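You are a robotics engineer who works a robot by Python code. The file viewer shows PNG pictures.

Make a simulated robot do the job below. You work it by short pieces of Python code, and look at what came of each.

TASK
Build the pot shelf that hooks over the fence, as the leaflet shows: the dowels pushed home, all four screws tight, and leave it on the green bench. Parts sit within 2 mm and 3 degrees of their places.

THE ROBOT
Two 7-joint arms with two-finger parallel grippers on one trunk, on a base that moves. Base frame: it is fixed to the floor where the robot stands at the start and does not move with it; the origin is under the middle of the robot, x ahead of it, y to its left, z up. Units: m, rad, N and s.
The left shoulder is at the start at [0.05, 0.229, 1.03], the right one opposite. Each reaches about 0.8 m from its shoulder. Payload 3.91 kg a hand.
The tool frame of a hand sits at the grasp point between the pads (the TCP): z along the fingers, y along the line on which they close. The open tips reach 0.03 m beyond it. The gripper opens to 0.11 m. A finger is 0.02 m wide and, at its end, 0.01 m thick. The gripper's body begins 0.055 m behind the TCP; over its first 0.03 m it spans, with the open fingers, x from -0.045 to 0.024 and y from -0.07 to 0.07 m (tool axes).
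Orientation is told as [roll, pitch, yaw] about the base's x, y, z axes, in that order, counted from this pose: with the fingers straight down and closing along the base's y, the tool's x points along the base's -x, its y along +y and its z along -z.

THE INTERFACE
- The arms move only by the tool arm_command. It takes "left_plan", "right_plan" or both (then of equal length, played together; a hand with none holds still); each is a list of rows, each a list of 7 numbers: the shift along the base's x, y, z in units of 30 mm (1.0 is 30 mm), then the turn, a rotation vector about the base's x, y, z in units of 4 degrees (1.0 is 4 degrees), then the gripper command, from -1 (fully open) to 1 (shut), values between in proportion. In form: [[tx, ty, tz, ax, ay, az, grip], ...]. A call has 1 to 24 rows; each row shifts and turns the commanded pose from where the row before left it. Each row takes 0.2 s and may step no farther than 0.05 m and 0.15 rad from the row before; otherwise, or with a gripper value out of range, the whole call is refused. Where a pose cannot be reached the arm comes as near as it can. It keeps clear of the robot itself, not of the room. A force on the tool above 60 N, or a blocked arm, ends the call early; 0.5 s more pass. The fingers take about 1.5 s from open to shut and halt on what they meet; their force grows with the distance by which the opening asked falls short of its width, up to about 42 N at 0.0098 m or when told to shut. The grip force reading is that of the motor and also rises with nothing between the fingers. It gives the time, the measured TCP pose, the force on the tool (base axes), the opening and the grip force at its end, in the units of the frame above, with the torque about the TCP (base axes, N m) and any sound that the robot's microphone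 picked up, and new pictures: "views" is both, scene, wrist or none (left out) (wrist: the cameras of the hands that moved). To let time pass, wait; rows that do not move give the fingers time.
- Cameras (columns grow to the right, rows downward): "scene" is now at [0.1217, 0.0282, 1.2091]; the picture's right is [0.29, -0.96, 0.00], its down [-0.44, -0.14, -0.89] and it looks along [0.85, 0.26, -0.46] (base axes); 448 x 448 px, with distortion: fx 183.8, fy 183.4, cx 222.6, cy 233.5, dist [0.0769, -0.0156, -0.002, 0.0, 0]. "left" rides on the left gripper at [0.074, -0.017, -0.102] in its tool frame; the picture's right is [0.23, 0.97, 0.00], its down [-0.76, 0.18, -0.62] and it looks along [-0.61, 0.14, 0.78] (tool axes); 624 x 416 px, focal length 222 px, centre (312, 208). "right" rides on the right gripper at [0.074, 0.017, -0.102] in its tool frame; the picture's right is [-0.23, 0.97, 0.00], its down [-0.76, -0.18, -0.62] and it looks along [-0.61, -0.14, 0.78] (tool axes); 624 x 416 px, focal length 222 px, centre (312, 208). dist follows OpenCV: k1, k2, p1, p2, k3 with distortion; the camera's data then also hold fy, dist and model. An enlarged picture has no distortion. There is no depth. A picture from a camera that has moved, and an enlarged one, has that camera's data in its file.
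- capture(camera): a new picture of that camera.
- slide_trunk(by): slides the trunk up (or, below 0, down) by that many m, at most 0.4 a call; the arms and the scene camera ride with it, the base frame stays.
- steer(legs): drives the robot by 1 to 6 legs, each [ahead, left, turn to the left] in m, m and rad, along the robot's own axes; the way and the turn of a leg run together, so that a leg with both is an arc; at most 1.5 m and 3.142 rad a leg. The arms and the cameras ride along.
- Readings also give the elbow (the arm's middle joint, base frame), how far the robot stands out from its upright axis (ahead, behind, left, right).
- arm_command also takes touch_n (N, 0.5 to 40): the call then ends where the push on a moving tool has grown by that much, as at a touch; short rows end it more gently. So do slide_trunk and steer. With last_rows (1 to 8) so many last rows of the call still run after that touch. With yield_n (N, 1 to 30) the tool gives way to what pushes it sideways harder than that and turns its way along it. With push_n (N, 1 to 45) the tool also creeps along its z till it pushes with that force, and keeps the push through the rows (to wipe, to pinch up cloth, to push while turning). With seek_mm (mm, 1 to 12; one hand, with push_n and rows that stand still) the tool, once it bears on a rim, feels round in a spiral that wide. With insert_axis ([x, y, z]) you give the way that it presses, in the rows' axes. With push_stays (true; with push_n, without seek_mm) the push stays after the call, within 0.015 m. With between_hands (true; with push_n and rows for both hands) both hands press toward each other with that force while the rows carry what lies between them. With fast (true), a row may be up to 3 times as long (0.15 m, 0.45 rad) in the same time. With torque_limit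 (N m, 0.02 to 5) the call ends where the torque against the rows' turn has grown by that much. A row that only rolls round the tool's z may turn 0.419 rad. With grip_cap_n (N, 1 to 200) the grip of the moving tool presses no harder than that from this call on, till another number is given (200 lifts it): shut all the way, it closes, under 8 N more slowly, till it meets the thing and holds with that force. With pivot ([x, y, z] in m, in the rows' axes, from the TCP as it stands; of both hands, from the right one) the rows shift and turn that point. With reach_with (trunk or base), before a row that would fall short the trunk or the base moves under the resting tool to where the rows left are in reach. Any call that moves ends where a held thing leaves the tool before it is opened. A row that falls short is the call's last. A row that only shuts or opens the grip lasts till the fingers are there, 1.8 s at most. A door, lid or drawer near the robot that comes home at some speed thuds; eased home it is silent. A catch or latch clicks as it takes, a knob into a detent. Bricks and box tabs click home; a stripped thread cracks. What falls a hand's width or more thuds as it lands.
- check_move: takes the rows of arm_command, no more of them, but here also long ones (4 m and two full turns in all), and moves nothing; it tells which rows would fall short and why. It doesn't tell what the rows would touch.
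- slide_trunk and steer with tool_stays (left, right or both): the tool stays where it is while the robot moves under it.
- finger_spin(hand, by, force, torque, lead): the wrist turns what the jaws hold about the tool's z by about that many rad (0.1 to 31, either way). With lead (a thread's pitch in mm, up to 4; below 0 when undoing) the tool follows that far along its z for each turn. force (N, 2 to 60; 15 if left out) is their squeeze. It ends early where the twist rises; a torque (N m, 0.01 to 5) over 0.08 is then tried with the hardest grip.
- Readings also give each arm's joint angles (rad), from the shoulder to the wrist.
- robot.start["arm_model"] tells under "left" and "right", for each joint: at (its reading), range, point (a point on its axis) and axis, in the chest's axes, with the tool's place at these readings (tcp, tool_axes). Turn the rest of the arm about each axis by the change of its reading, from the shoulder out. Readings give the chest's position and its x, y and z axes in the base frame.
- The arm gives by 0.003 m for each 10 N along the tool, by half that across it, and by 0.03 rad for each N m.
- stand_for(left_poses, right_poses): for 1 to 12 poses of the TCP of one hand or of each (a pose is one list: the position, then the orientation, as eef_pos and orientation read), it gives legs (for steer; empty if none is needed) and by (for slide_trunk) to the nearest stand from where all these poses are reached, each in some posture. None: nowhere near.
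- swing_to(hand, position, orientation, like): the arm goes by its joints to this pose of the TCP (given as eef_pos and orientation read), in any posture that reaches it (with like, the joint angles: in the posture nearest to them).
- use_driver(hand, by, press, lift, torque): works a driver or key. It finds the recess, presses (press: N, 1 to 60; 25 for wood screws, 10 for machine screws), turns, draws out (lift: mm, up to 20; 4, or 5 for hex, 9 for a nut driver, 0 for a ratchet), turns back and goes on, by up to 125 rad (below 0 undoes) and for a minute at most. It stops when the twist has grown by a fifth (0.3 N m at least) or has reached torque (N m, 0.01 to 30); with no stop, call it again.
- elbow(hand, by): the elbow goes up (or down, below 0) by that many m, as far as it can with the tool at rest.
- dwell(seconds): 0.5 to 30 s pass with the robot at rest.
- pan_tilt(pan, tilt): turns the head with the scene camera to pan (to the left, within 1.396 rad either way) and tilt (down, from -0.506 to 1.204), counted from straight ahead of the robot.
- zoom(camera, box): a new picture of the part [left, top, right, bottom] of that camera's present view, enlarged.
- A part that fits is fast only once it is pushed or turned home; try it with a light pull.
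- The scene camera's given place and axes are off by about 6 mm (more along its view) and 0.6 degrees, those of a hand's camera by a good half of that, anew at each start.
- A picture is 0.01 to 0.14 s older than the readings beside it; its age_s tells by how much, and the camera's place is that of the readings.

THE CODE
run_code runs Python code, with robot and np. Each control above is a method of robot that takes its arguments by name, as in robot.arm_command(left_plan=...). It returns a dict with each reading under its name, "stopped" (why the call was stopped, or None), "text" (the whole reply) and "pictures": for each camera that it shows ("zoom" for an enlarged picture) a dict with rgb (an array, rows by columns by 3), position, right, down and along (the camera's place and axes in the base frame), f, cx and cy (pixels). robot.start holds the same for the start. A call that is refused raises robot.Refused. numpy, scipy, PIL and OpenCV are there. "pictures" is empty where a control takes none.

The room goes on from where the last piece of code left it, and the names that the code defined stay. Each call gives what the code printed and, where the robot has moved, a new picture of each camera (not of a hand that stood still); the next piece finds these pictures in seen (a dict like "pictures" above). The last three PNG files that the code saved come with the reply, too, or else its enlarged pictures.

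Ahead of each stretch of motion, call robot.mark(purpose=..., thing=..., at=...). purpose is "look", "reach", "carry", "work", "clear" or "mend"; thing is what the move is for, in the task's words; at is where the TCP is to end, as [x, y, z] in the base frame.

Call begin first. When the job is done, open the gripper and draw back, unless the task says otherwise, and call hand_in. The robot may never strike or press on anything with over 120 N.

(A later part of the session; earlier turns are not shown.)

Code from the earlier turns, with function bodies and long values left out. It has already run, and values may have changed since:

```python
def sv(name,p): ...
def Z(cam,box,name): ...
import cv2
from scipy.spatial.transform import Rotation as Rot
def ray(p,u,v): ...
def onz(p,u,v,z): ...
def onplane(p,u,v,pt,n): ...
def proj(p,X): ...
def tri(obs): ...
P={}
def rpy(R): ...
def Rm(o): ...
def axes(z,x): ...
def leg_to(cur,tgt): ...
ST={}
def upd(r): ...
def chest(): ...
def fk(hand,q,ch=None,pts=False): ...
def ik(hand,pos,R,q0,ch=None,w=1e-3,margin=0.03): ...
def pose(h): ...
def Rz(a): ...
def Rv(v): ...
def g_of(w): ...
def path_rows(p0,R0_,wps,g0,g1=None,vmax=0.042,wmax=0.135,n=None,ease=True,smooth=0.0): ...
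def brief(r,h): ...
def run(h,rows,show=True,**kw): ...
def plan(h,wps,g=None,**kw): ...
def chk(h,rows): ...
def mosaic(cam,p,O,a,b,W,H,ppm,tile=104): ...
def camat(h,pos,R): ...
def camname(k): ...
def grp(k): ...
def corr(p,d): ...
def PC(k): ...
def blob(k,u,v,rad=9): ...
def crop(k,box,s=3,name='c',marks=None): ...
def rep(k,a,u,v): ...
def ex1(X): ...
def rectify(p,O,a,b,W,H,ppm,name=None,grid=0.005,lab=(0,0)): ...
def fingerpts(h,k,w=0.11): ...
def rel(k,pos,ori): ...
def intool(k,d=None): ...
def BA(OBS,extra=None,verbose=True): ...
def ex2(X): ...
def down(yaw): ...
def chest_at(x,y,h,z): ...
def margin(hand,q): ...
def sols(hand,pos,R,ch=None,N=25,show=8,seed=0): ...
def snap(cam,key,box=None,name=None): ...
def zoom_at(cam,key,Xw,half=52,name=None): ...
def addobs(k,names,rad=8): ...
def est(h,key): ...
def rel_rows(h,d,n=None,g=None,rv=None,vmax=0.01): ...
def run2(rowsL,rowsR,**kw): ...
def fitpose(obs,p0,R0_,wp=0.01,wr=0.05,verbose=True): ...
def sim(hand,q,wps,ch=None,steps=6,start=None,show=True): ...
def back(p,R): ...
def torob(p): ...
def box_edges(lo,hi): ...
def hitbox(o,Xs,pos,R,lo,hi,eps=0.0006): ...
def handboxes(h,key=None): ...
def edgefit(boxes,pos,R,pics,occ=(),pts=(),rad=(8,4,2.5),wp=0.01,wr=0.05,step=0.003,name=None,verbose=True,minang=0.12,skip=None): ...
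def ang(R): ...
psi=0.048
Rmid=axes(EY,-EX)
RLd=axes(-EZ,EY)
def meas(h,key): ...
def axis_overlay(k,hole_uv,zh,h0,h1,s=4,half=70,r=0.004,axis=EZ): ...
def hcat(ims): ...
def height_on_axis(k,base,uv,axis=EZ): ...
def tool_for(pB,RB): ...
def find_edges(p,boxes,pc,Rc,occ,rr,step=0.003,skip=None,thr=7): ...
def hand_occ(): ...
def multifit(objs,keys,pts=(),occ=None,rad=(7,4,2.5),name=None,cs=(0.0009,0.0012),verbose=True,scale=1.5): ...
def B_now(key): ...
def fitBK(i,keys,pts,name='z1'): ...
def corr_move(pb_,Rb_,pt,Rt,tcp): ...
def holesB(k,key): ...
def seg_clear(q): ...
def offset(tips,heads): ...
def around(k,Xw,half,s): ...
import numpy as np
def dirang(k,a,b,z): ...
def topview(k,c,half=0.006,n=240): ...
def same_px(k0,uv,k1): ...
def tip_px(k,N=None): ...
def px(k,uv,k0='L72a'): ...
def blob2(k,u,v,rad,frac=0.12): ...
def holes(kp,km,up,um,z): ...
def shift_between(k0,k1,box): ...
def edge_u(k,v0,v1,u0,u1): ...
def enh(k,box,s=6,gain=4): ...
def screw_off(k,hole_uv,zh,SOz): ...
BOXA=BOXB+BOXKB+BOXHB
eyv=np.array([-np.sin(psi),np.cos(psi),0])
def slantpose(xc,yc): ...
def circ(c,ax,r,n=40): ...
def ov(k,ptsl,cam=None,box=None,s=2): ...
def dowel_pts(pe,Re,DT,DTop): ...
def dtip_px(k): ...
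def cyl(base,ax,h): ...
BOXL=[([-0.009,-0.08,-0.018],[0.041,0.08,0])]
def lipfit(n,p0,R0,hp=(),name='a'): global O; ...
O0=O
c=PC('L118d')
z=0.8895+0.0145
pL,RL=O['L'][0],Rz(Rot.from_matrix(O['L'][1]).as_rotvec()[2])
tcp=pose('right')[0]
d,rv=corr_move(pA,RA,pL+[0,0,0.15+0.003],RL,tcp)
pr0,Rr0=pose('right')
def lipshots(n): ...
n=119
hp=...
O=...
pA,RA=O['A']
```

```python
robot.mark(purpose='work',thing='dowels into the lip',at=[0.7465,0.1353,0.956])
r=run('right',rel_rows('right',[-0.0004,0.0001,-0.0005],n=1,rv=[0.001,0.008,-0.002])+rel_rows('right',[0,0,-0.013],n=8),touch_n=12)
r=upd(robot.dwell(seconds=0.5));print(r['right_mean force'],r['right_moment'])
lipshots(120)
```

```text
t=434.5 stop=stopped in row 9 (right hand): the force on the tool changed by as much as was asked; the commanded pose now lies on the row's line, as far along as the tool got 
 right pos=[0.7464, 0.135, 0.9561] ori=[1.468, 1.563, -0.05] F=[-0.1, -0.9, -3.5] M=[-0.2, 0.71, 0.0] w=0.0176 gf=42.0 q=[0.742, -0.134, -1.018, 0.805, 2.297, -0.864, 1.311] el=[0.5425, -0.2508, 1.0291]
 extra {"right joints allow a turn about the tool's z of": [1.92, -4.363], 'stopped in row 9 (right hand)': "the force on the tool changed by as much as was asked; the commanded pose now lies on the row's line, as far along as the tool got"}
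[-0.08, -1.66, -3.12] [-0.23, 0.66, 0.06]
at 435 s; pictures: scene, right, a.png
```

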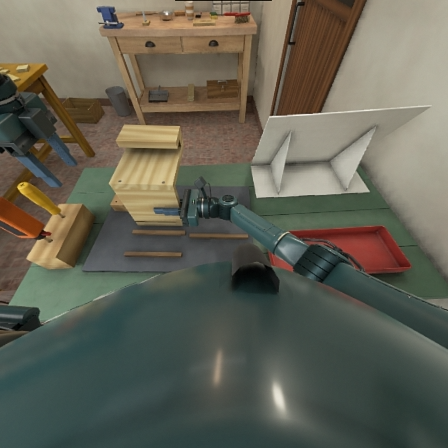

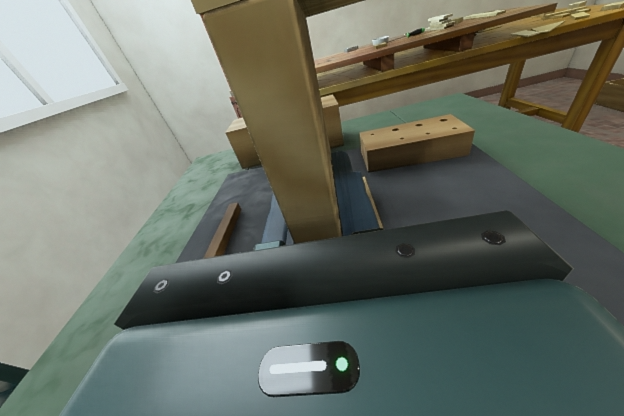

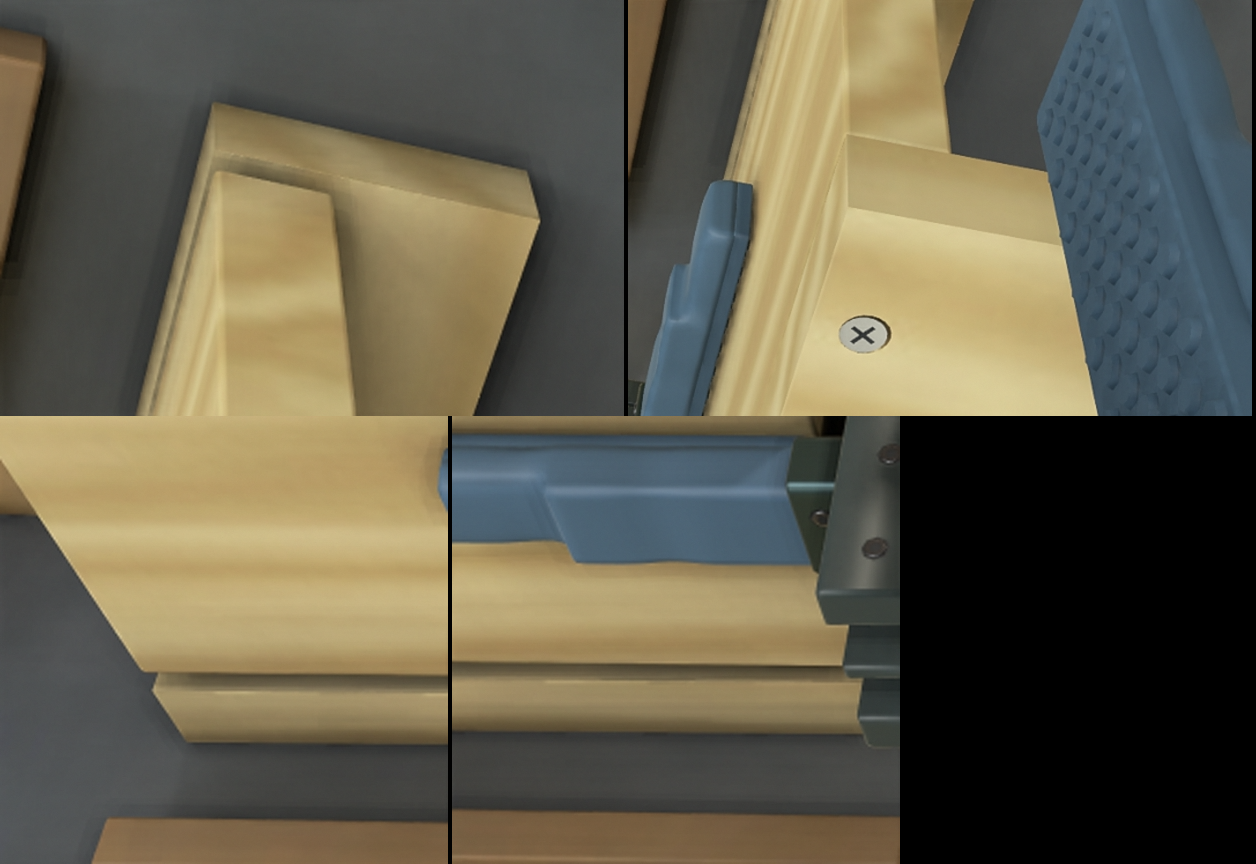

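```python
pp=pL+RL@[0.002,0.012,0];ztop=0.8905+0.0055+0.158
tP=np.array([pp[0],pp[1],ztop+0.03])
robot.mark(purpose='reach',thing='back above the dowels, to press the lip home',at=[float(x) for x in tP])
r=run('left',plan('left',[(tP+[-0.008,0.03,0.028],RLd),(tP+[0,0,0.008],RLd)],g=1.0,vmax=0.022))
snap('left','L121');zoom_at('scene','S121a',tP-[0,0,0.03],half=25,name='a')
r=run('left',rel_rows('left',[0,0,-0.014],n=6),touch_n=5)
```

```text
t=436.9 stop=None 
 left pos=[0.7472, 0.1818, 1.0891] ori=[0.001, 0.001, -1.522] F=[0.3, -0.4, -0.1] M=[0.0, -0.01, 0.01] w=0.0003 gf=28.7 q=[1.548, 0.969, -1.45, 1.799, 1.578, -1.67, -0.674] el=[0.5356, 0.3904, 1.2488]
 extra {"left joints allow a turn about the tool's z of": [2.269, -3.665]}
t=438.6 stop=stopped in row 6 (left hand): the force on the tool changed by as much as was asked; the commanded pose now lies on the row's line, as far along as the tool got 
 left pos=[0.7482, 0.1798, 1.0838] ori=[0.003, 0.001, -1.522] F=[0.0, 0.0, 0.3] M=[-0.01, 0.0, 0.02] w=0.0003 gf=29.0 q=[1.534, 0.965, -1.452, 1.799, 1.567, -1.66, -0.672] el=[0.5353, 0.3925, 1.2462]
 extra {"left joints allow a turn about the tool's z of": [2.269, -3.665], 'stopped in row 6 (left hand)': "the force on the tool changed by as much as was asked; the commanded pose now lies on the row's line, as far along as the tool got"}
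at 439 s; pictures: scene, left, a.png
```

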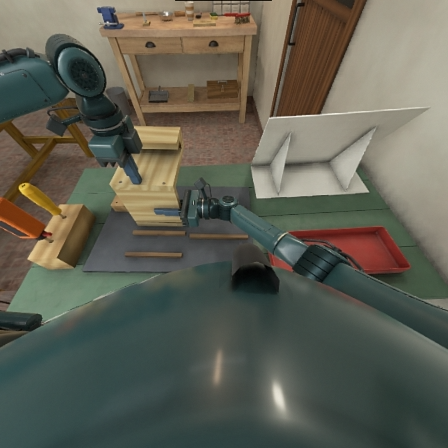

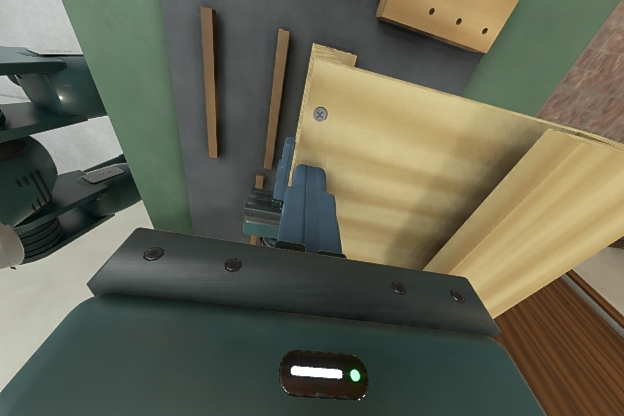

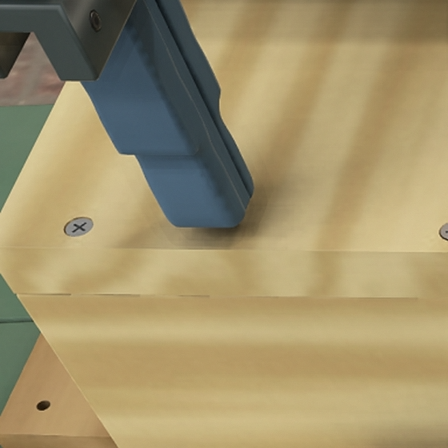

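```python
robot.mark(purpose='work',thing='lip pressed home on the dowels',at=[0.748,0.18,1.078])
hold=[[0,0,0,0,0,0,1.0]]*3
r=run2(rel_rows('left',[0,0,-0.020],n=10)+hold,rel_rows('right',[0,0,-0.0065],n=10)+hold)
def gapshots(n):
    zoom_at('scene',f'S{n}d',pL+RL@[0.0,0.065,0.008],half=12);zoom_at('scene',f'S{n}e',pL+RL@[0.0,-0.035,0.004],half=12)
    sv('a',hcat([P[f'S{n}d']['rgb'],P[f'S{n}e']['rgb']]))
gapshots(122)
```

```text
t=441.2 stop=None 
 left pos=[0.7465, 0.1802, 1.0776] ori=[0.016, 0.001, -1.524] F=[-3.5, 1.6, 29.7] M=[0.14, 0.14, -0.01] w=0.0003 gf=29.1 q=[1.517, 0.97, -1.45, 1.803, 1.548, -1.642, -0.675] el=[0.5299, 0.393, 1.2425]
 right pos=[0.747, 0.1353, 0.9516] ori=[1.148, 1.564, -0.368] F=[4.7, 1.9, 0.8] M=[-0.32, 0.77, 0.0] w=0.0176 gf=42.1 q=[0.74, -0.155, -1.007, 0.752, 2.299, -0.885, 1.279] el=[0.5377, -0.2444, 1.0352]
 extra {'left_mean force': [-2.36, 1.34, 28.2], 'right_mean force': [3.69, 2.25, 0.77], "left joints allow a turn about the tool's z of": [2.269, -3.665], "right joints allow a turn about the tool's z of": [1.92, -4.363]}
at 441 s; pictures: scene, right, left, a.png
```

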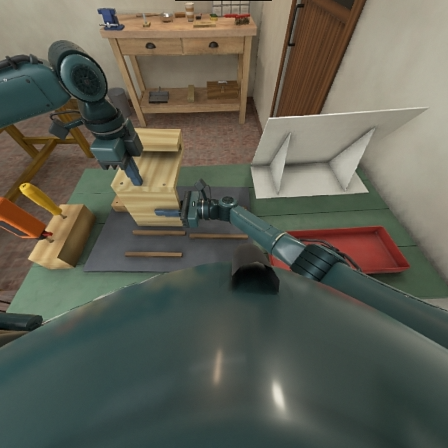

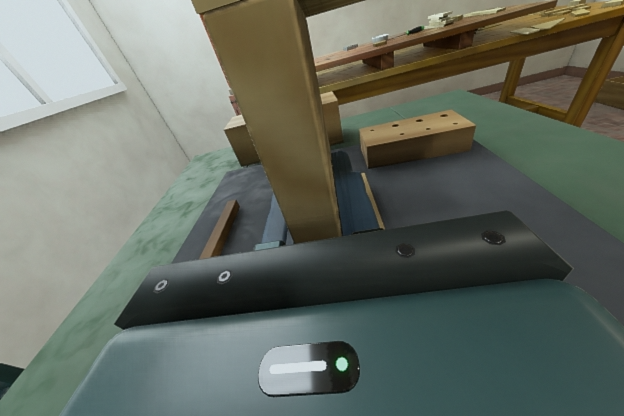

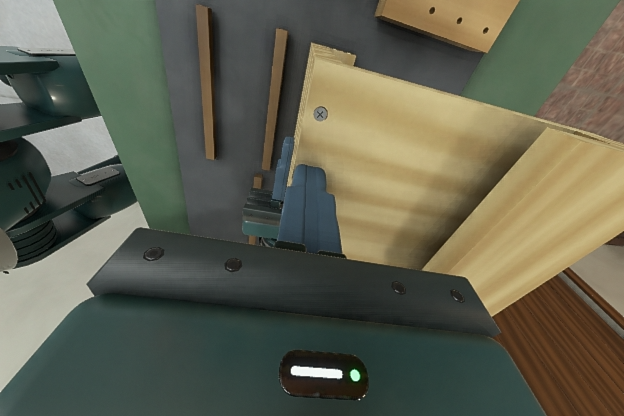

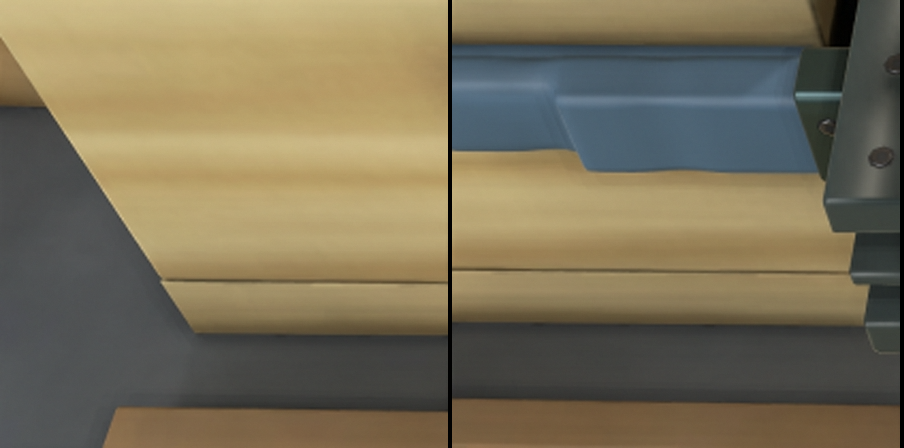

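```python
r=run2(rel_rows('left',[0.0005,0,-0.0095],n=6)+hold,rel_rows('right',[0,0,-0.002],n=6)+hold)
gapshots(123)
sv('b',hcat([crop('S122d',(150,260,230,310),7,None),crop('S123d',(150,260,230,310),7,None)]))
```

```text
t=443.1 stop=None 
 left pos=[0.746, 0.1809, 1.0789] ori=[0.022, 0.0, -1.525] F=[-4.4, 5.0, 44.0] M=[0.16, 0.18, -0.03] w=0.0003 gf=29.3 q=[1.511, 0.97, -1.449, 1.801, 1.543, -1.639, -0.675] el=[0.5338, 0.3926, 1.2415]
 right pos=[0.7469, 0.1352, 0.9511] ori=[1.075, 1.561, -0.442] F=[5.7, 2.2, 2.9] M=[-0.39, 0.83, 0.03] w=0.0176 gf=41.9 q=[0.742, -0.161, -1.005, 0.74, 2.3, -0.888, 1.276] el=[0.542, -0.2425, 1.0354]
 extra {'left_mean force': [-4.4, 4.9, 44.18], 'right_mean force': [6.19, 2.12, 2.94], "left joints allow a turn about the tool's z of": [2.269, -3.665], "right joints allow a turn about the tool's z of": [1.92, -4.363]}
at 443 s; pictures: scene, right, a.png, b.png
```

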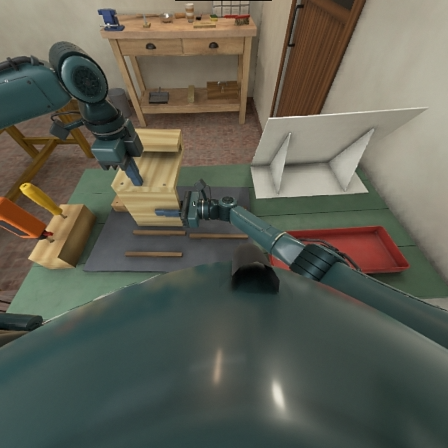

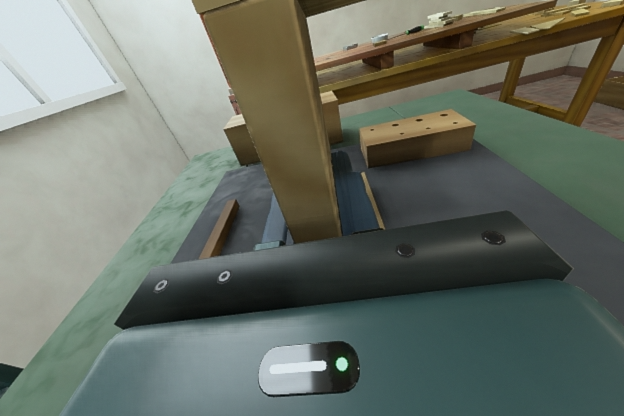

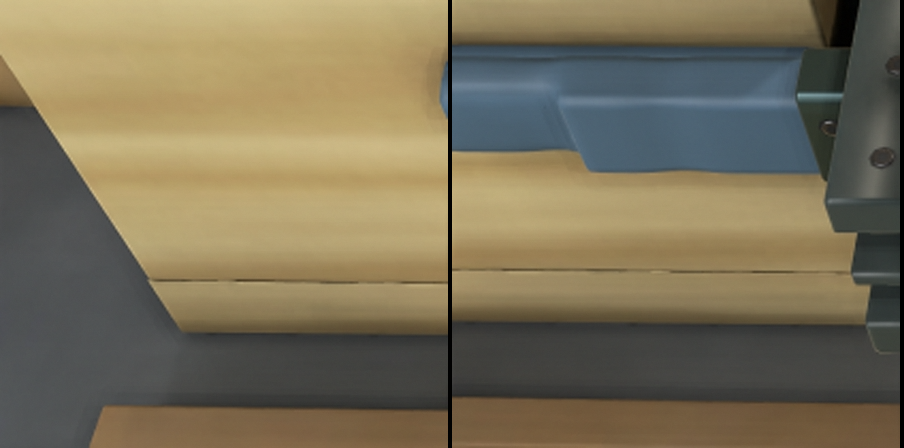

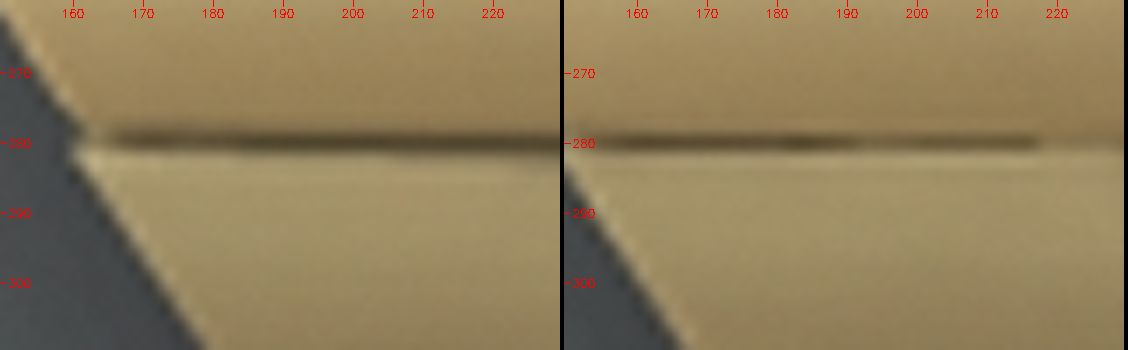

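```python
r=run2(rel_rows('left',[0.0005,-0.0005,-0.005],n=4)+hold[:2],rel_rows('right',[0.001,0,-0.004],n=4)+hold[:2])
gapshots(124)
def line_dark(k):
    g=P[k]['rgb'].astype(float).mean(2)[255:300,200:380] if k.endswith('d') else P[k]['rgb'].astype(float).mean(2)[250:290,10:380]
    out=[]
    for c_ in g.T:
        i=np.argmin(c_[8:-8])+8;bg=(c_[i-5]+c_[i+5])/2;out.append((bg-c_[i-4:i+5]).sum()/bg)
    return np.mean(out).round(2)
print([(line_dark(f'S{n}d'),line_dark(f'S{n}e')) for n in (122,123,124)])
```

```text
t=444.4 stop=None 
 left pos=[0.7463, 0.1808, 1.0788] ori=[0.023, 0.0, -1.524] F=[-7.2, 6.1, 52.6] M=[0.21, 0.31, -0.11] w=0.0003 gf=29.0 q=[1.51, 0.967, -1.447, 1.796, 1.539, -1.637, -0.679] el=[0.5345, 0.3945, 1.2433]
 right pos=[0.7452, 0.1346, 0.9505] ori=[1.096, 1.562, -0.423] F=[6.4, 0.7, 7.0] M=[-0.56, 0.89, 0.01] w=0.0176 gf=41.8 q=[0.744, -0.166, -1.002, 0.728, 2.3, -0.895, 1.271] el=[0.542, -0.241, 1.036]
 extra {'left_mean force': [-7.84, 6.01, 53.03], 'right_mean force': [6.77, 1.24, 7.5], "left joints allow a turn about the tool's z of": [2.269, -3.665], "right joints allow a turn about the tool's z of": [1.92, -4.363]}
[(np.float64(1.58), np.float64(1.32)), (np.float64(0.97), np.float64(0.75)), (np.float64(0.92), np.float64(0.92))]
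at 444 s; pictures: scene, a.png
```

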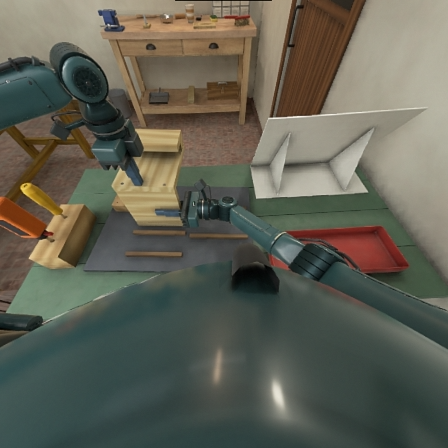

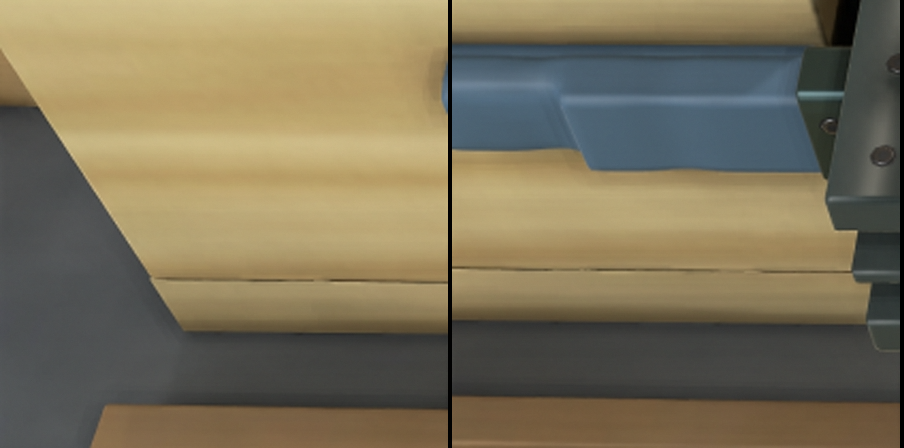

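```python
robot.mark(purpose='clear',thing='back',at=[0.72,0.315,1.13])
r=run2(rel_rows('left',[-0.001,0.0005,0.034],n=4,g=1.0),rel_rows('right',[-0.001,0,0.006],n=4))
p,R=pose('left')
r=run('left',plan('left',[(p+[-0.004,0.03,0.025],RLd),(np.array([0.72,0.32,1.14]),RLd)],g=g_of(0.085),vmax=0.035))
snap('scene','S125');snap('left','L125');snap('right','R125')
def topmap(k,z,x0=0.45,x1=1.15,y0=-0.7,y1=0.75,s=800):
    xs=np.arange(x1,x0,-1/s);ys=np.arange(y1,y0,-1/s);Xg,Yg=np.meshgrid(xs,ys,indexing='ij')
    W=np.stack([Xg,Yg,np.full_like(Xg,z)],-1).reshape(-1,3);uv=proj(PC(k),W).reshape(len(xs),len(ys),2).astype(np.float32)
    im=cv2.remap(P[k]['rgb'],uv[...,0],uv[...,1],cv2.INTER_CUBIC)
    for x in np.arange(0.5,1.15,0.1): cv2.line(im,(0,int((x1-x)*s)),(12,int((x1-x)*s)),(255,0,0),1);cv2.putText(im,f'{x:.1f}',(14,int((x1-x)*s)+4),0,0.4,(255,0,0))
    for y in np.arange(-0.6,0.75,0.1): cv2.line(im,(int((y1-y)*s),0),(int((y1-y)*s),12),(255,0,0),1);cv2.putText(im,f'{y:.1f}',(int((y1-y)*s)-10,24),0,0.4,(255,0,0))
    return im
sv('a',np.vstack([topmap('S94',0.862),topmap('S125',0.862)]))
```

```text
t=446.0 stop=None 
 left pos=[0.7468, 0.1807, 1.0839] ori=[0.006, -0.002, -1.522] F=[-0.4, 0.0, -0.1] M=[0.02, 0.0, 0.0] w=0.0003 gf=29.1 q=[1.522, 0.965, -1.433, 1.799, 1.562, -1.669, -0.672] el=[0.5325, 0.3905, 1.2443]
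 right pos=[0.7449, 0.1345, 0.9506] ori=[1.238, 1.556, -0.279] F=[1.3, 1.6, -0.8] M=[-0.24, 0.57, -0.06] w=0.0176 gf=42.1 q=[0.731, -0.147, -1.007, 0.777, 2.29, -0.876, 1.285] el=[0.5388, -0.2479, 1.0328]
 extra {"left joints allow a turn about the tool's z of": [2.269, -3.665], "right joints allow a turn about the tool's z of": [1.92, -4.363]}
t=447.6 stop=None 
 left pos=[0.7216, 0.3198, 1.138] ori=[0.0, 0.003, -1.523] F=[-0.4, 0.1, 0.0] M=[0.01, 0.02, 0.01] w=0.0854 gf=0.0 q=[1.602, 1.264, -1.368, 1.73, 1.616, -1.801, -1.033] el=[0.4554, 0.441, 1.2594]
 extra {"left joints allow a turn about the tool's z of": [1.92, -4.014]}
at 448 s; pictures: scene, right, left, a.png
```

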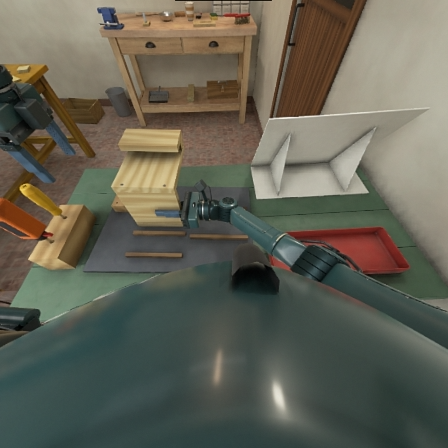

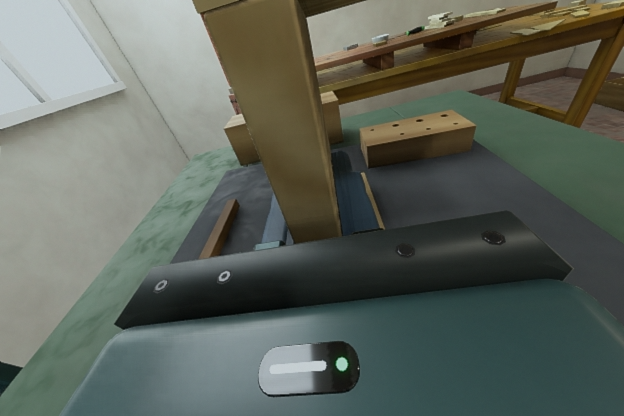

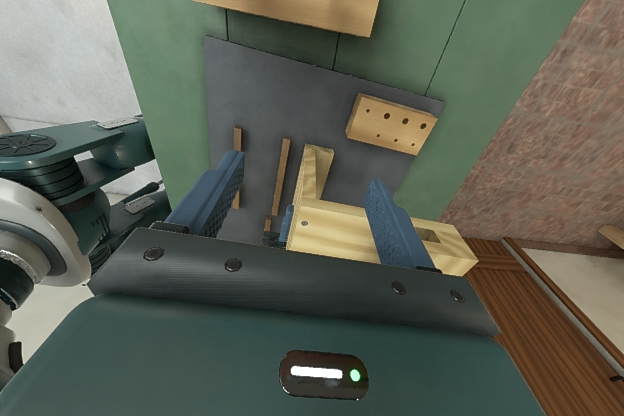

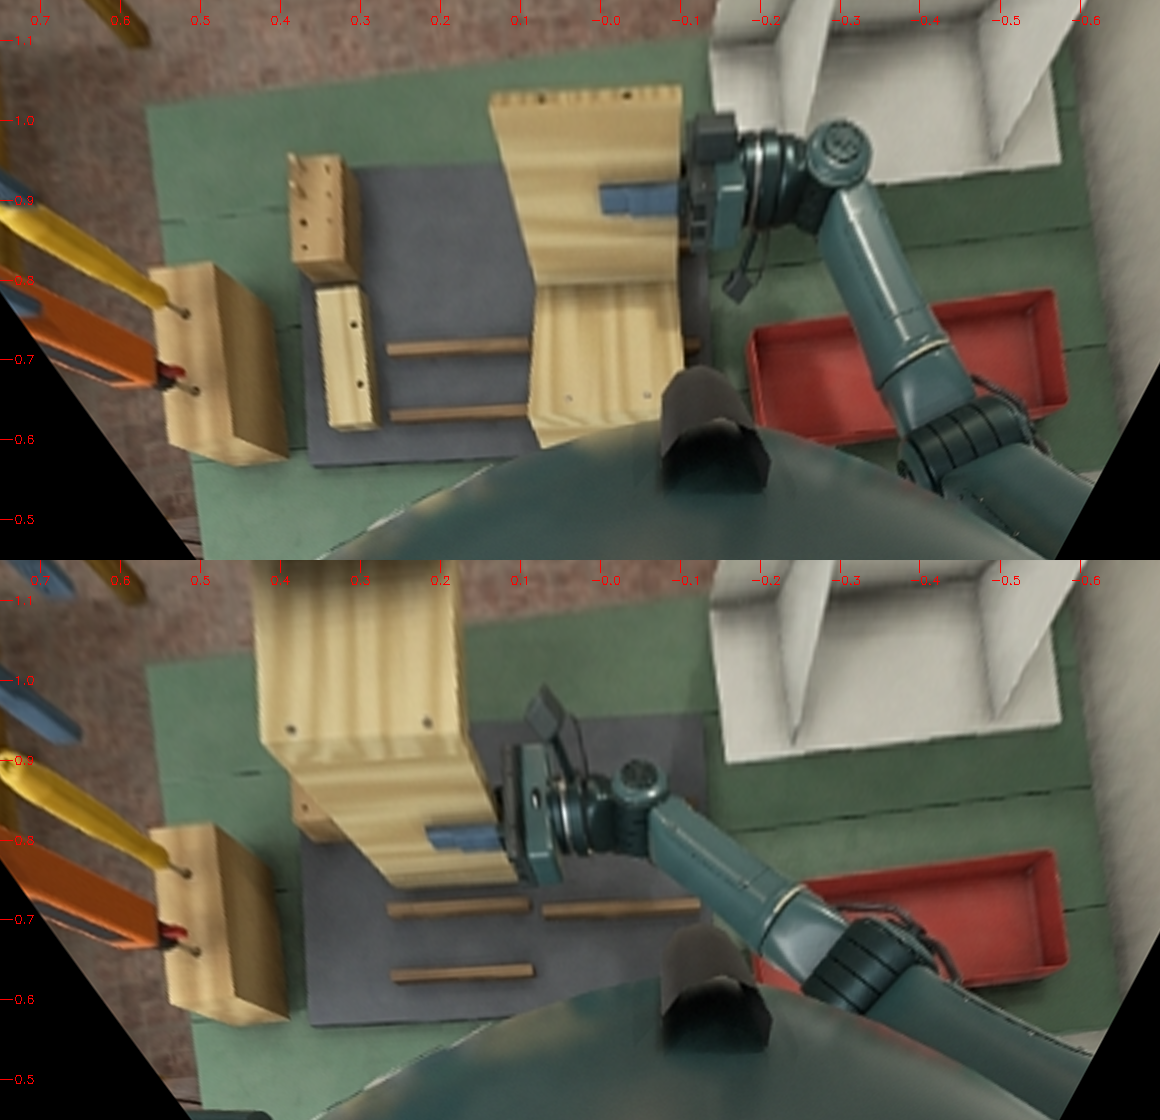

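```python
BOXLB=[([-0.009,-0.08,-0.158],[0.041,0.08,-0.14])]
BOXF=BOXA+BOXLB
tM=np.array([0.775,0.06,0.99])
p,R=pose('right')
wR=[(p+[0,0,0.04],R),(tM,Rmid)]
q=sim('right',np.array(ST['right_joint angles']),wR+[(tM+Rmid@[0,0,-0.10],Rmid),(np.array([0.74,-0.14,1.05]),Rmid)])
gT=tM+Rz(psi)@[-0.108,0.034,0.171]
q=sim('left',np.array(ST['left_joint angles']),[(gT+[-0.007,0.14,0],RLd),(gT,RLd),(np.array([0.724,0.175,1.12]),RLd),(np.array([0.724,0.175,1.0525]),RLd),(np.array([0.71,0.2,1.13]),RLd)])
rows=plan('right',wR,vmax=0.02,wmax=0.12);print(len(rows));ck=chk('right',rows)
if 'every row is in reach' in ck['text']:
    robot.mark(purpose='carry',thing='pot shelf',at=[float(x) for x in tM])
    r=run('right',rows)
    snap('left','L126');snap('right','R126');snap('scene','S126')
    pB,RB=B_now('R126')
    zoom_at('scene','S126b',pB+[0.03,0,0.09],half=85)
    O=multifit({'A':dict(boxes=BOXF,pos=pB,R=RB,sig=[0.004]*3+[0.03]*3)},['S126b','L126'],name='a')
    pA,RA=O['A'];print(pA,Rot.from_matrix(RA@(Rv(-eyv*np.pi/2)@Rz(psi)).T).as_rotvec())
```

```text
[0.745 0.134 0.991] [ 0.76 -0.08 -1.05  0.96  2.26 -0.79  1.43] m 0.26 err 0.0 el [ 0.547 -0.268  1.035]
[0.775 0.06  0.99 ] [ 0.69  0.01 -0.8   1.    2.08 -1.   -0.06] m 0.34 err 0.0 el [ 0.536 -0.297  1.022]
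[ 0.78 -0.04  0.99] [ 0.64  0.22 -0.73  1.14  2.15 -1.12 -0.04] m 0.45 err 0.0 el [ 0.521 -0.364  1.016]
[ 0.74 -0.14  1.05] [ 0.54  0.54 -0.62  1.53  2.23 -1.14  0.14] m 0.63 err 0.0 el [ 0.478 -0.457  1.026]
[0.658 0.229 1.161] [ 1.66  1.24 -1.32  2.07  1.76 -1.84 -0.64] m 0.16 err 0.0 el [0.459 0.438 1.267]
[0.665 0.089 1.161] [ 1.68  0.82 -1.36  2.06  1.78 -1.79 -0.24] m 0.17 err 0.0 el [0.564 0.363 1.281]
[0.724 0.175 1.12 ] [ 1.59  0.99 -1.41  1.88  1.64 -1.74 -0.61] m 0.22 err 0.0 el [0.528 0.397 1.259]
[0.724 0.175 1.052] [ 1.47  1.   -1.48  1.9   1.52 -1.6  -0.61] m 0.29 err 0.0 el [0.524 0.4   1.236]
[0.71 0.2  1.13] [ 1.61  1.08 -1.39  1.92  1.66 -1.76 -0.65] m 0.25 err 0.0 el [0.506 0.413 1.262]
16
every row is in reach
t=451.3 stop=None 
 right pos=[0.7771, 0.0615, 0.9894] ori=[1.574, 0.0, 0.053] F=[-0.1, -0.5, -7.9] M=[-0.2, -0.52, 0.02] w=0.0176 gf=41.8 q=[0.702, -0.002, -0.803, 0.972, 2.093, -1.004, -0.07] el=[0.5407, -0.2945, 1.0237]
 extra {"right joints allow a turn about the tool's z of": [3.316, -2.967]}
n 911 med 0.22 {'L126': [-0.3, 0.5, -0.1, -0.1, -0.1, -0.0], 'S126': [-0.4, 0.1, 0.4, -0.1, -0.1, -0.2]}
A [0.6968 0.0907 0.9891] moved [ 0.5 -0.6  0.3  1.3  8.7 -0.2] sd [0.71 0.74 0.72 1.35 1.26 1.46]
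[0.6968 0.0907 0.9891] [ 0.0076 -0.0032  0.0099]
at 451 s; pictures: scene, right, a.png
```

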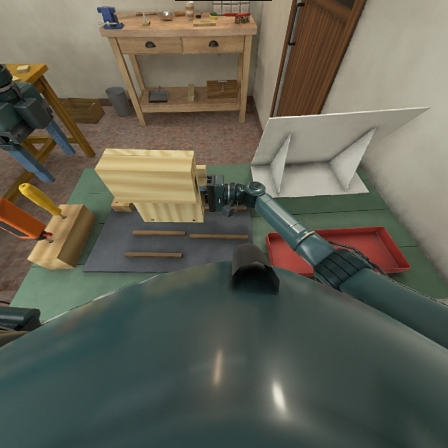

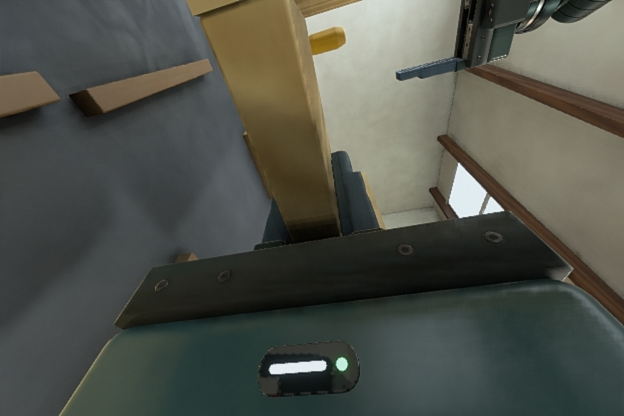

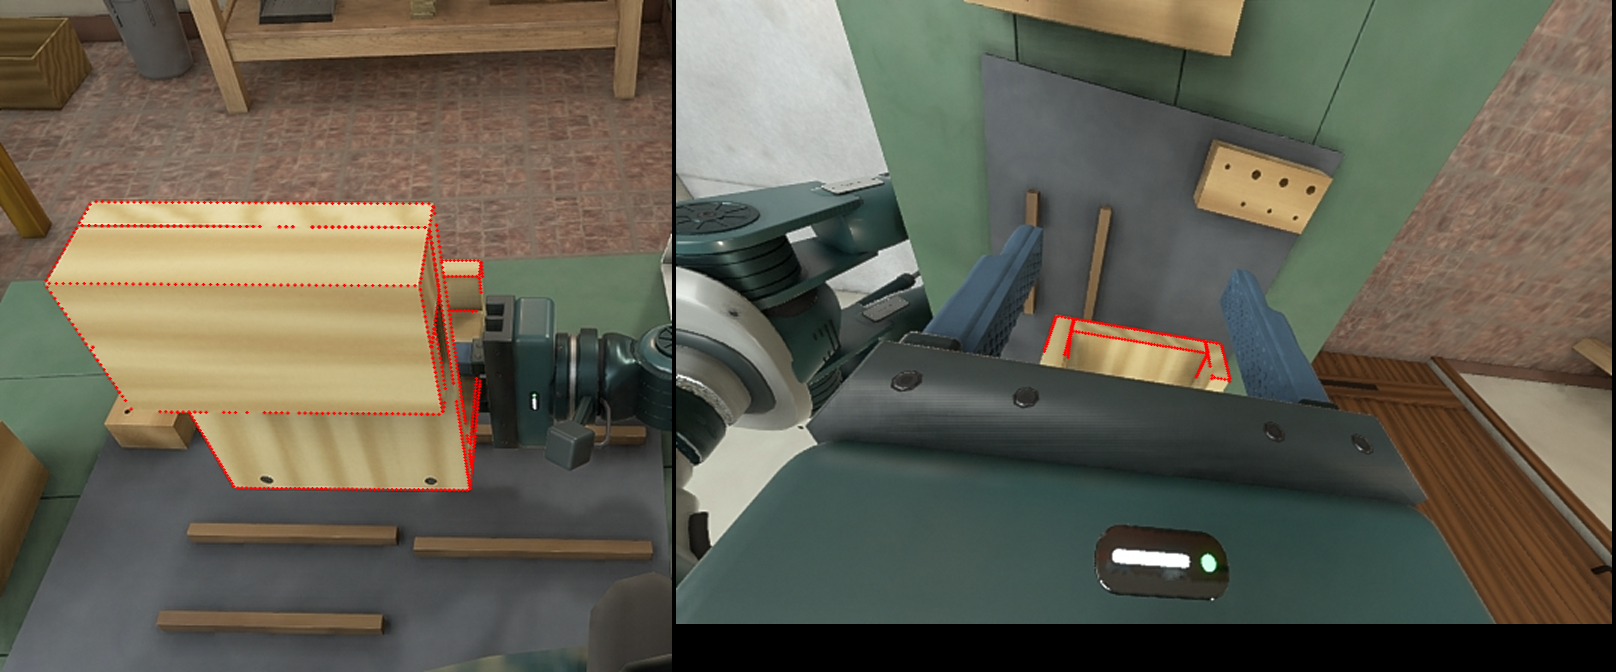

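```python
gT=pA+RA@[0.171,0,0.029];RT=np.stack([RA[:,1],-RA[:,2],-RA[:,0]],1);print(gT,np.linalg.det(RT))
robot.mark(purpose='reach',thing='pot shelf, by the back and hook',at=[float(x) for x in gT])
rows=plan('left',[(gT+RA[:,1]*0.16+[0,0,0.002],RT),(gT+RA[:,1]*0.105,RT)],g=g_of(0.088),vmax=0.028)
r=run('left',rows)
snap('left','L127');zoom_at('scene','S127b',pA+[0.0,0.04,0.14],half=70)
O=multifit({'A':dict(boxes=BOXF,pos=pA,R=RA,sig=[0.002]*3+[0.01]*3)},['S127b','L127'],name='a')
pl,Rl=meas('left','L127');off=O['A'][1].T@(pl-O['A'][0]);print(off)
if abs(off[2]-0.029)<0.006:
    r=run('left',plan('left',[(O['A'][0]+O['A'][1]@[0.171,0,0.029],RT)],vmax=0.025),touch_n=6)
```

```text
[0.6673 0.0878 1.16  ] 0.9999999999999968
t=453.7 stop=None 
 left pos=[0.6596, 0.1936, 1.1627] ori=[0.0, 0.005, -1.513] F=[-0.6, -0.6, 0.0] M=[-0.01, 0.0, -0.01] w=0.088 gf=0.1 q=[1.667, 1.15, -1.33, 2.094, 1.77, -1.838, -0.52] el=[0.4855, 0.4244, 1.2713]
 extra {"left joints allow a turn about the tool's z of": [2.443, -3.491]}
n 1117 med 0.19 {'L127': [-0.4, 0.9, -0.1, 0.3, 0.4, -0.1], 'S127': [-0.7, 0.1, 0.6, -0.4, 0.5, -0.2]}
A [0.6967 0.0907 0.9889] moved [-0.1 -0.  -0.3 -1.5  2.  -1.1] sd [0.67 0.68 0.65 1.18 1.04 1.2 ]
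[0.1726 0.1065 0.0307]
t=458.6 stop=None 
 left pos=[0.6685, 0.0875, 1.1587] ori=[0.002, 0.005, -1.513] F=[-0.3, -1.1, 0.3] M=[-0.01, -0.03, -0.03] w=0.088 gf=0.1 q=[1.681, 0.817, -1.367, 2.047, 1.77, -1.792, -0.234] el=[0.5636, 0.3589, 1.2787]
 extra {"left joints allow a turn about the tool's z of": [2.793, -3.316]}
at 459 s; pictures: scene, left, a.png
```

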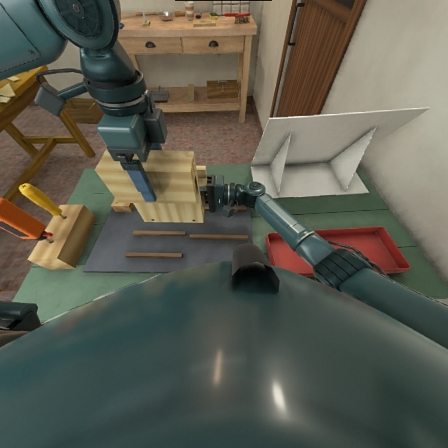

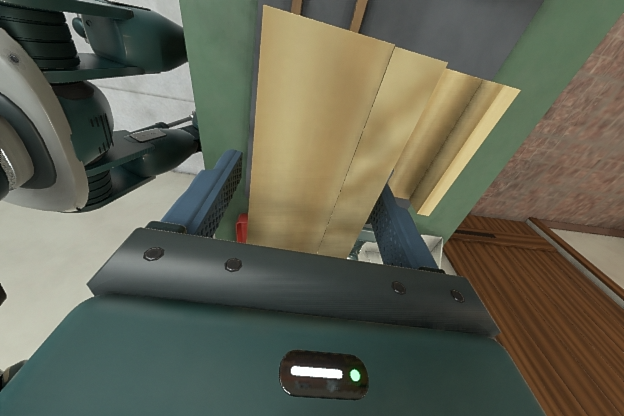

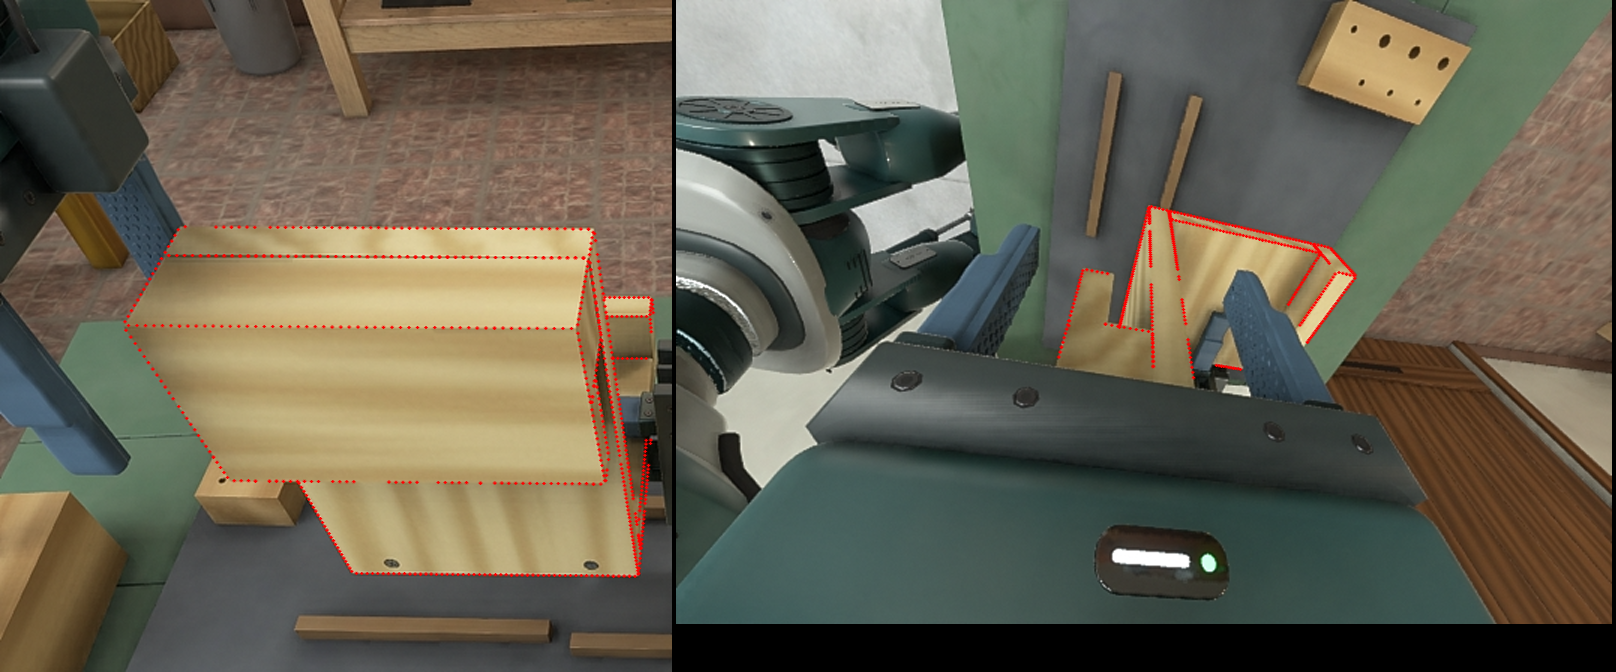

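```python
r=run('left',[[0,0,0,0,0,0,1.0]])
if 0.054<r['left_width']<0.061 and r['left_finger_force']>35:
    robot.mark(purpose='clear',thing='pot shelf, right hand lets go',at=[0.775,-0.12,1.01])
    r=run('right',[[0,0,0,0,0,0,g_of(0.044)]]*2);brief(r,'left')
    snap('right','R128');snap('left','L128')
```

```text
t=463.8 stop=None 
 left pos=[0.6684, 0.0876, 1.159] ori=[0.002, 0.005, -1.515] F=[-1.7, -0.1, 1.6] M=[0.01, 0.02, 0.02] w=0.0579 gf=42.4 q=[1.681, 0.817, -1.365, 2.049, 1.77, -1.794, -0.234] el=[0.5636, 0.3589, 1.2787]
 extra {'left_mean force': [-1.26, 0.33, 0.82], 'right_mean force': [1.19, -0.33, -9.21], "left joints allow a turn about the tool's z of": [2.793, -3.316]}
t=465.3 stop=None 
 right pos=[0.7779, 0.0611, 0.9884] ori=[1.574, 0.005, 0.054] F=[-0.1, -0.5, -0.3] M=[0.0, 0.03, 0.01] w=0.044 gf=0.0 q=[0.702, -0.005, -0.801, 0.967, 2.094, -1.005, -0.07] el=[0.5355, -0.2927, 1.0244]
 extra {'left_mean force': [-0.2, -0.03, -6.63], 'right_mean force': [0.42, -0.04, -1.3], "right joints allow a turn about the tool's z of": [3.316, -2.967]}
t=465.3 stop=None 
 left pos=[0.6687, 0.0857, 1.1568] ori=[-0.009, 0.003, -1.515] F=[-0.3, 0.4, -8.6] M=[0.02, 0.33, 0.0] w=0.0579 gf=41.6 q=[1.674, 0.817, -1.367, 2.044, 1.772, -1.791, -0.239] el=[0.5677, 0.3628, 1.2792]
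 extra {'left_mean force': [-0.2, -0.03, -6.63], 'right_mean force': [0.42, -0.04, -1.3], "right joints allow a turn about the tool's z of": [3.316, -2.967]}
at 466 s; pictures: scene, right, left
```

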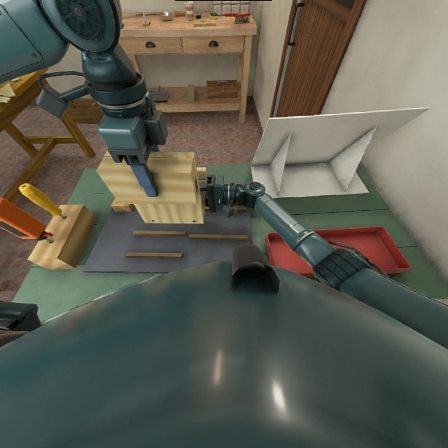

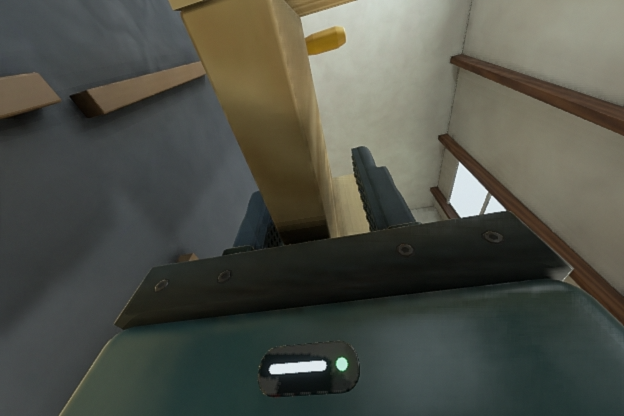

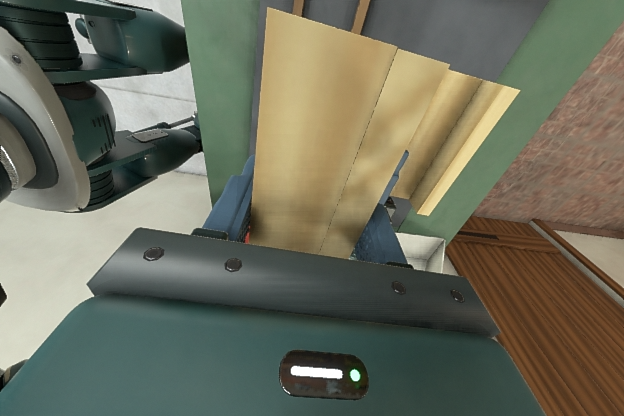

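```python
p,R=pose('right')
r=run('right',plan('right',[(p+Rmid@[0,0,-0.10],Rmid),(np.array([0.765,-0.13,1.02]),Rmid)],vmax=0.03))
pl0,Rl0=meas('left','L128')
zoom_at('scene','S129b',pA+[0.03,0,0.09],half=85);snap('left','L129');snap('right','R129')
O=multifit({'A':dict(boxes=BOXF,pos=pA-[0.003,0,0.003],R=Rv(eyv*0.015)@RA,sig=[0.004]*3+[0.03]*3)},['S129b','R129'],name='a')
pA,RA=O['A'];RU=Rv(-eyv*np.pi/2)@Rz(psi);print(pA,Rot.from_matrix(RA@RU.T).as_rotvec())
```

```text
t=470.0 stop=None 
 right pos=[0.7641, -0.1305, 1.0208] ori=[1.567, 0.0, 0.044] F=[0.0, -0.6, -0.4] M=[-0.03, 0.03, 0.03] w=0.044 gf=0.0 q=[0.574, 0.443, -0.63, 1.353, 2.204, -1.194, 0.061] el=[0.4924, -0.4304, 1.0221]
 extra {"right joints allow a turn about the tool's z of": [3.316, -3.142]}
n 955 med 0.2 {'R129': [0.1, 1.2, 0.1, -0.4, 0.9, 0.1], 'S129': [-0.7, 0.7, -0.7, -1.0, -0.2, -0.6]}
A [0.6942 0.0906 0.9856] moved [ 0.4 -0.1 -0.6 -3.6 -0.9  1.1] sd [0.7  0.77 0.68 1.26 1.13 1.45]
[0.6942 0.0906 0.9856] [0.0033 0.0109 0.011 ]
at 471 s; pictures: scene, right, a.png
```

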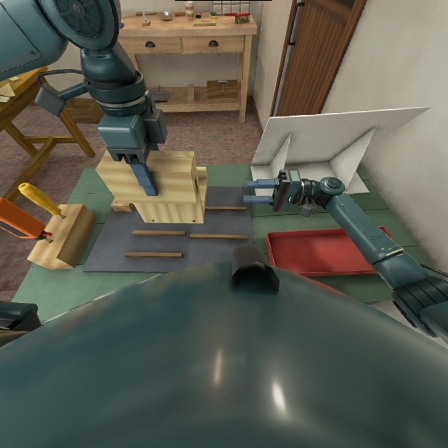

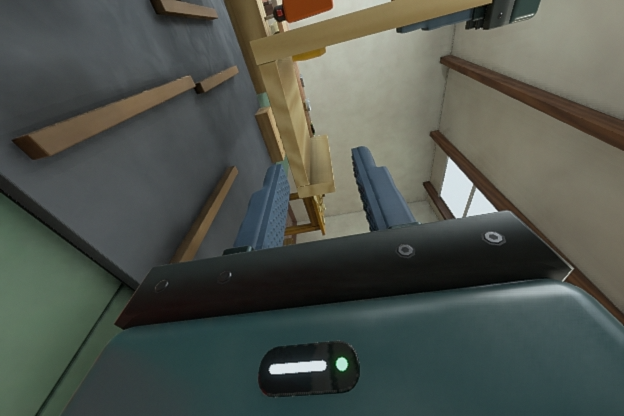

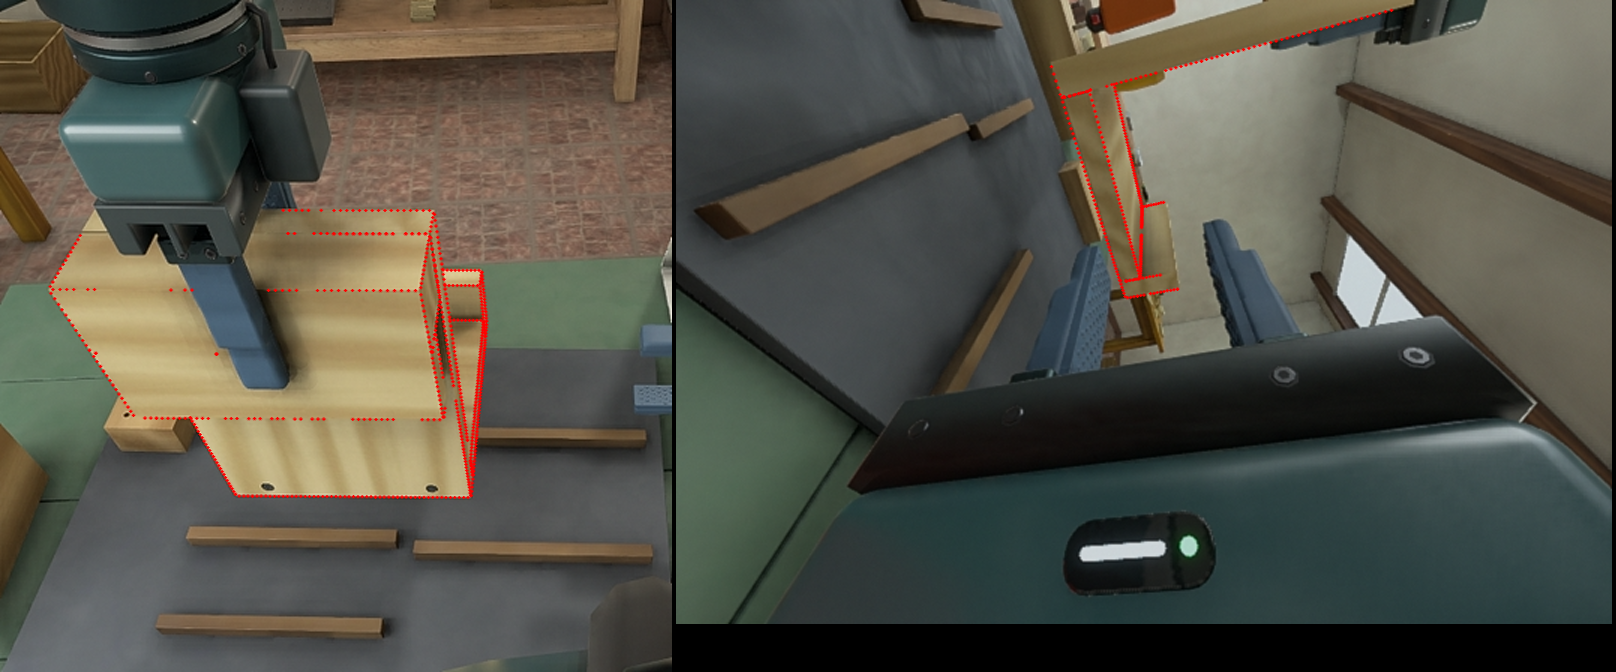

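```python
zoom_at('right','R129c',pA+RA@[0.005,-0.08,-0.14],half=40);zoom_at('right','R129d',pA+RA@[0.0,-0.08,0.0],half=45)
zoom_at('scene','S129c',pA+RA@[0.17,-0.08,0.02],half=22);zoom_at('left','L129c',pA+RA@[0.191,0.07,0.018],half=60)
a=hcat([P['R129c']['rgb'],P['R129d']['rgb']]);b=hcat([P['S129c']['rgb'][:416],P['L129c']['rgb']])
sv('a',np.vstack([a,np.pad(b,((0,0),(0,a.shape[1]-b.shape[1]),(0,0)))]))
```

```text
at 475 s; pictures: a.png
```

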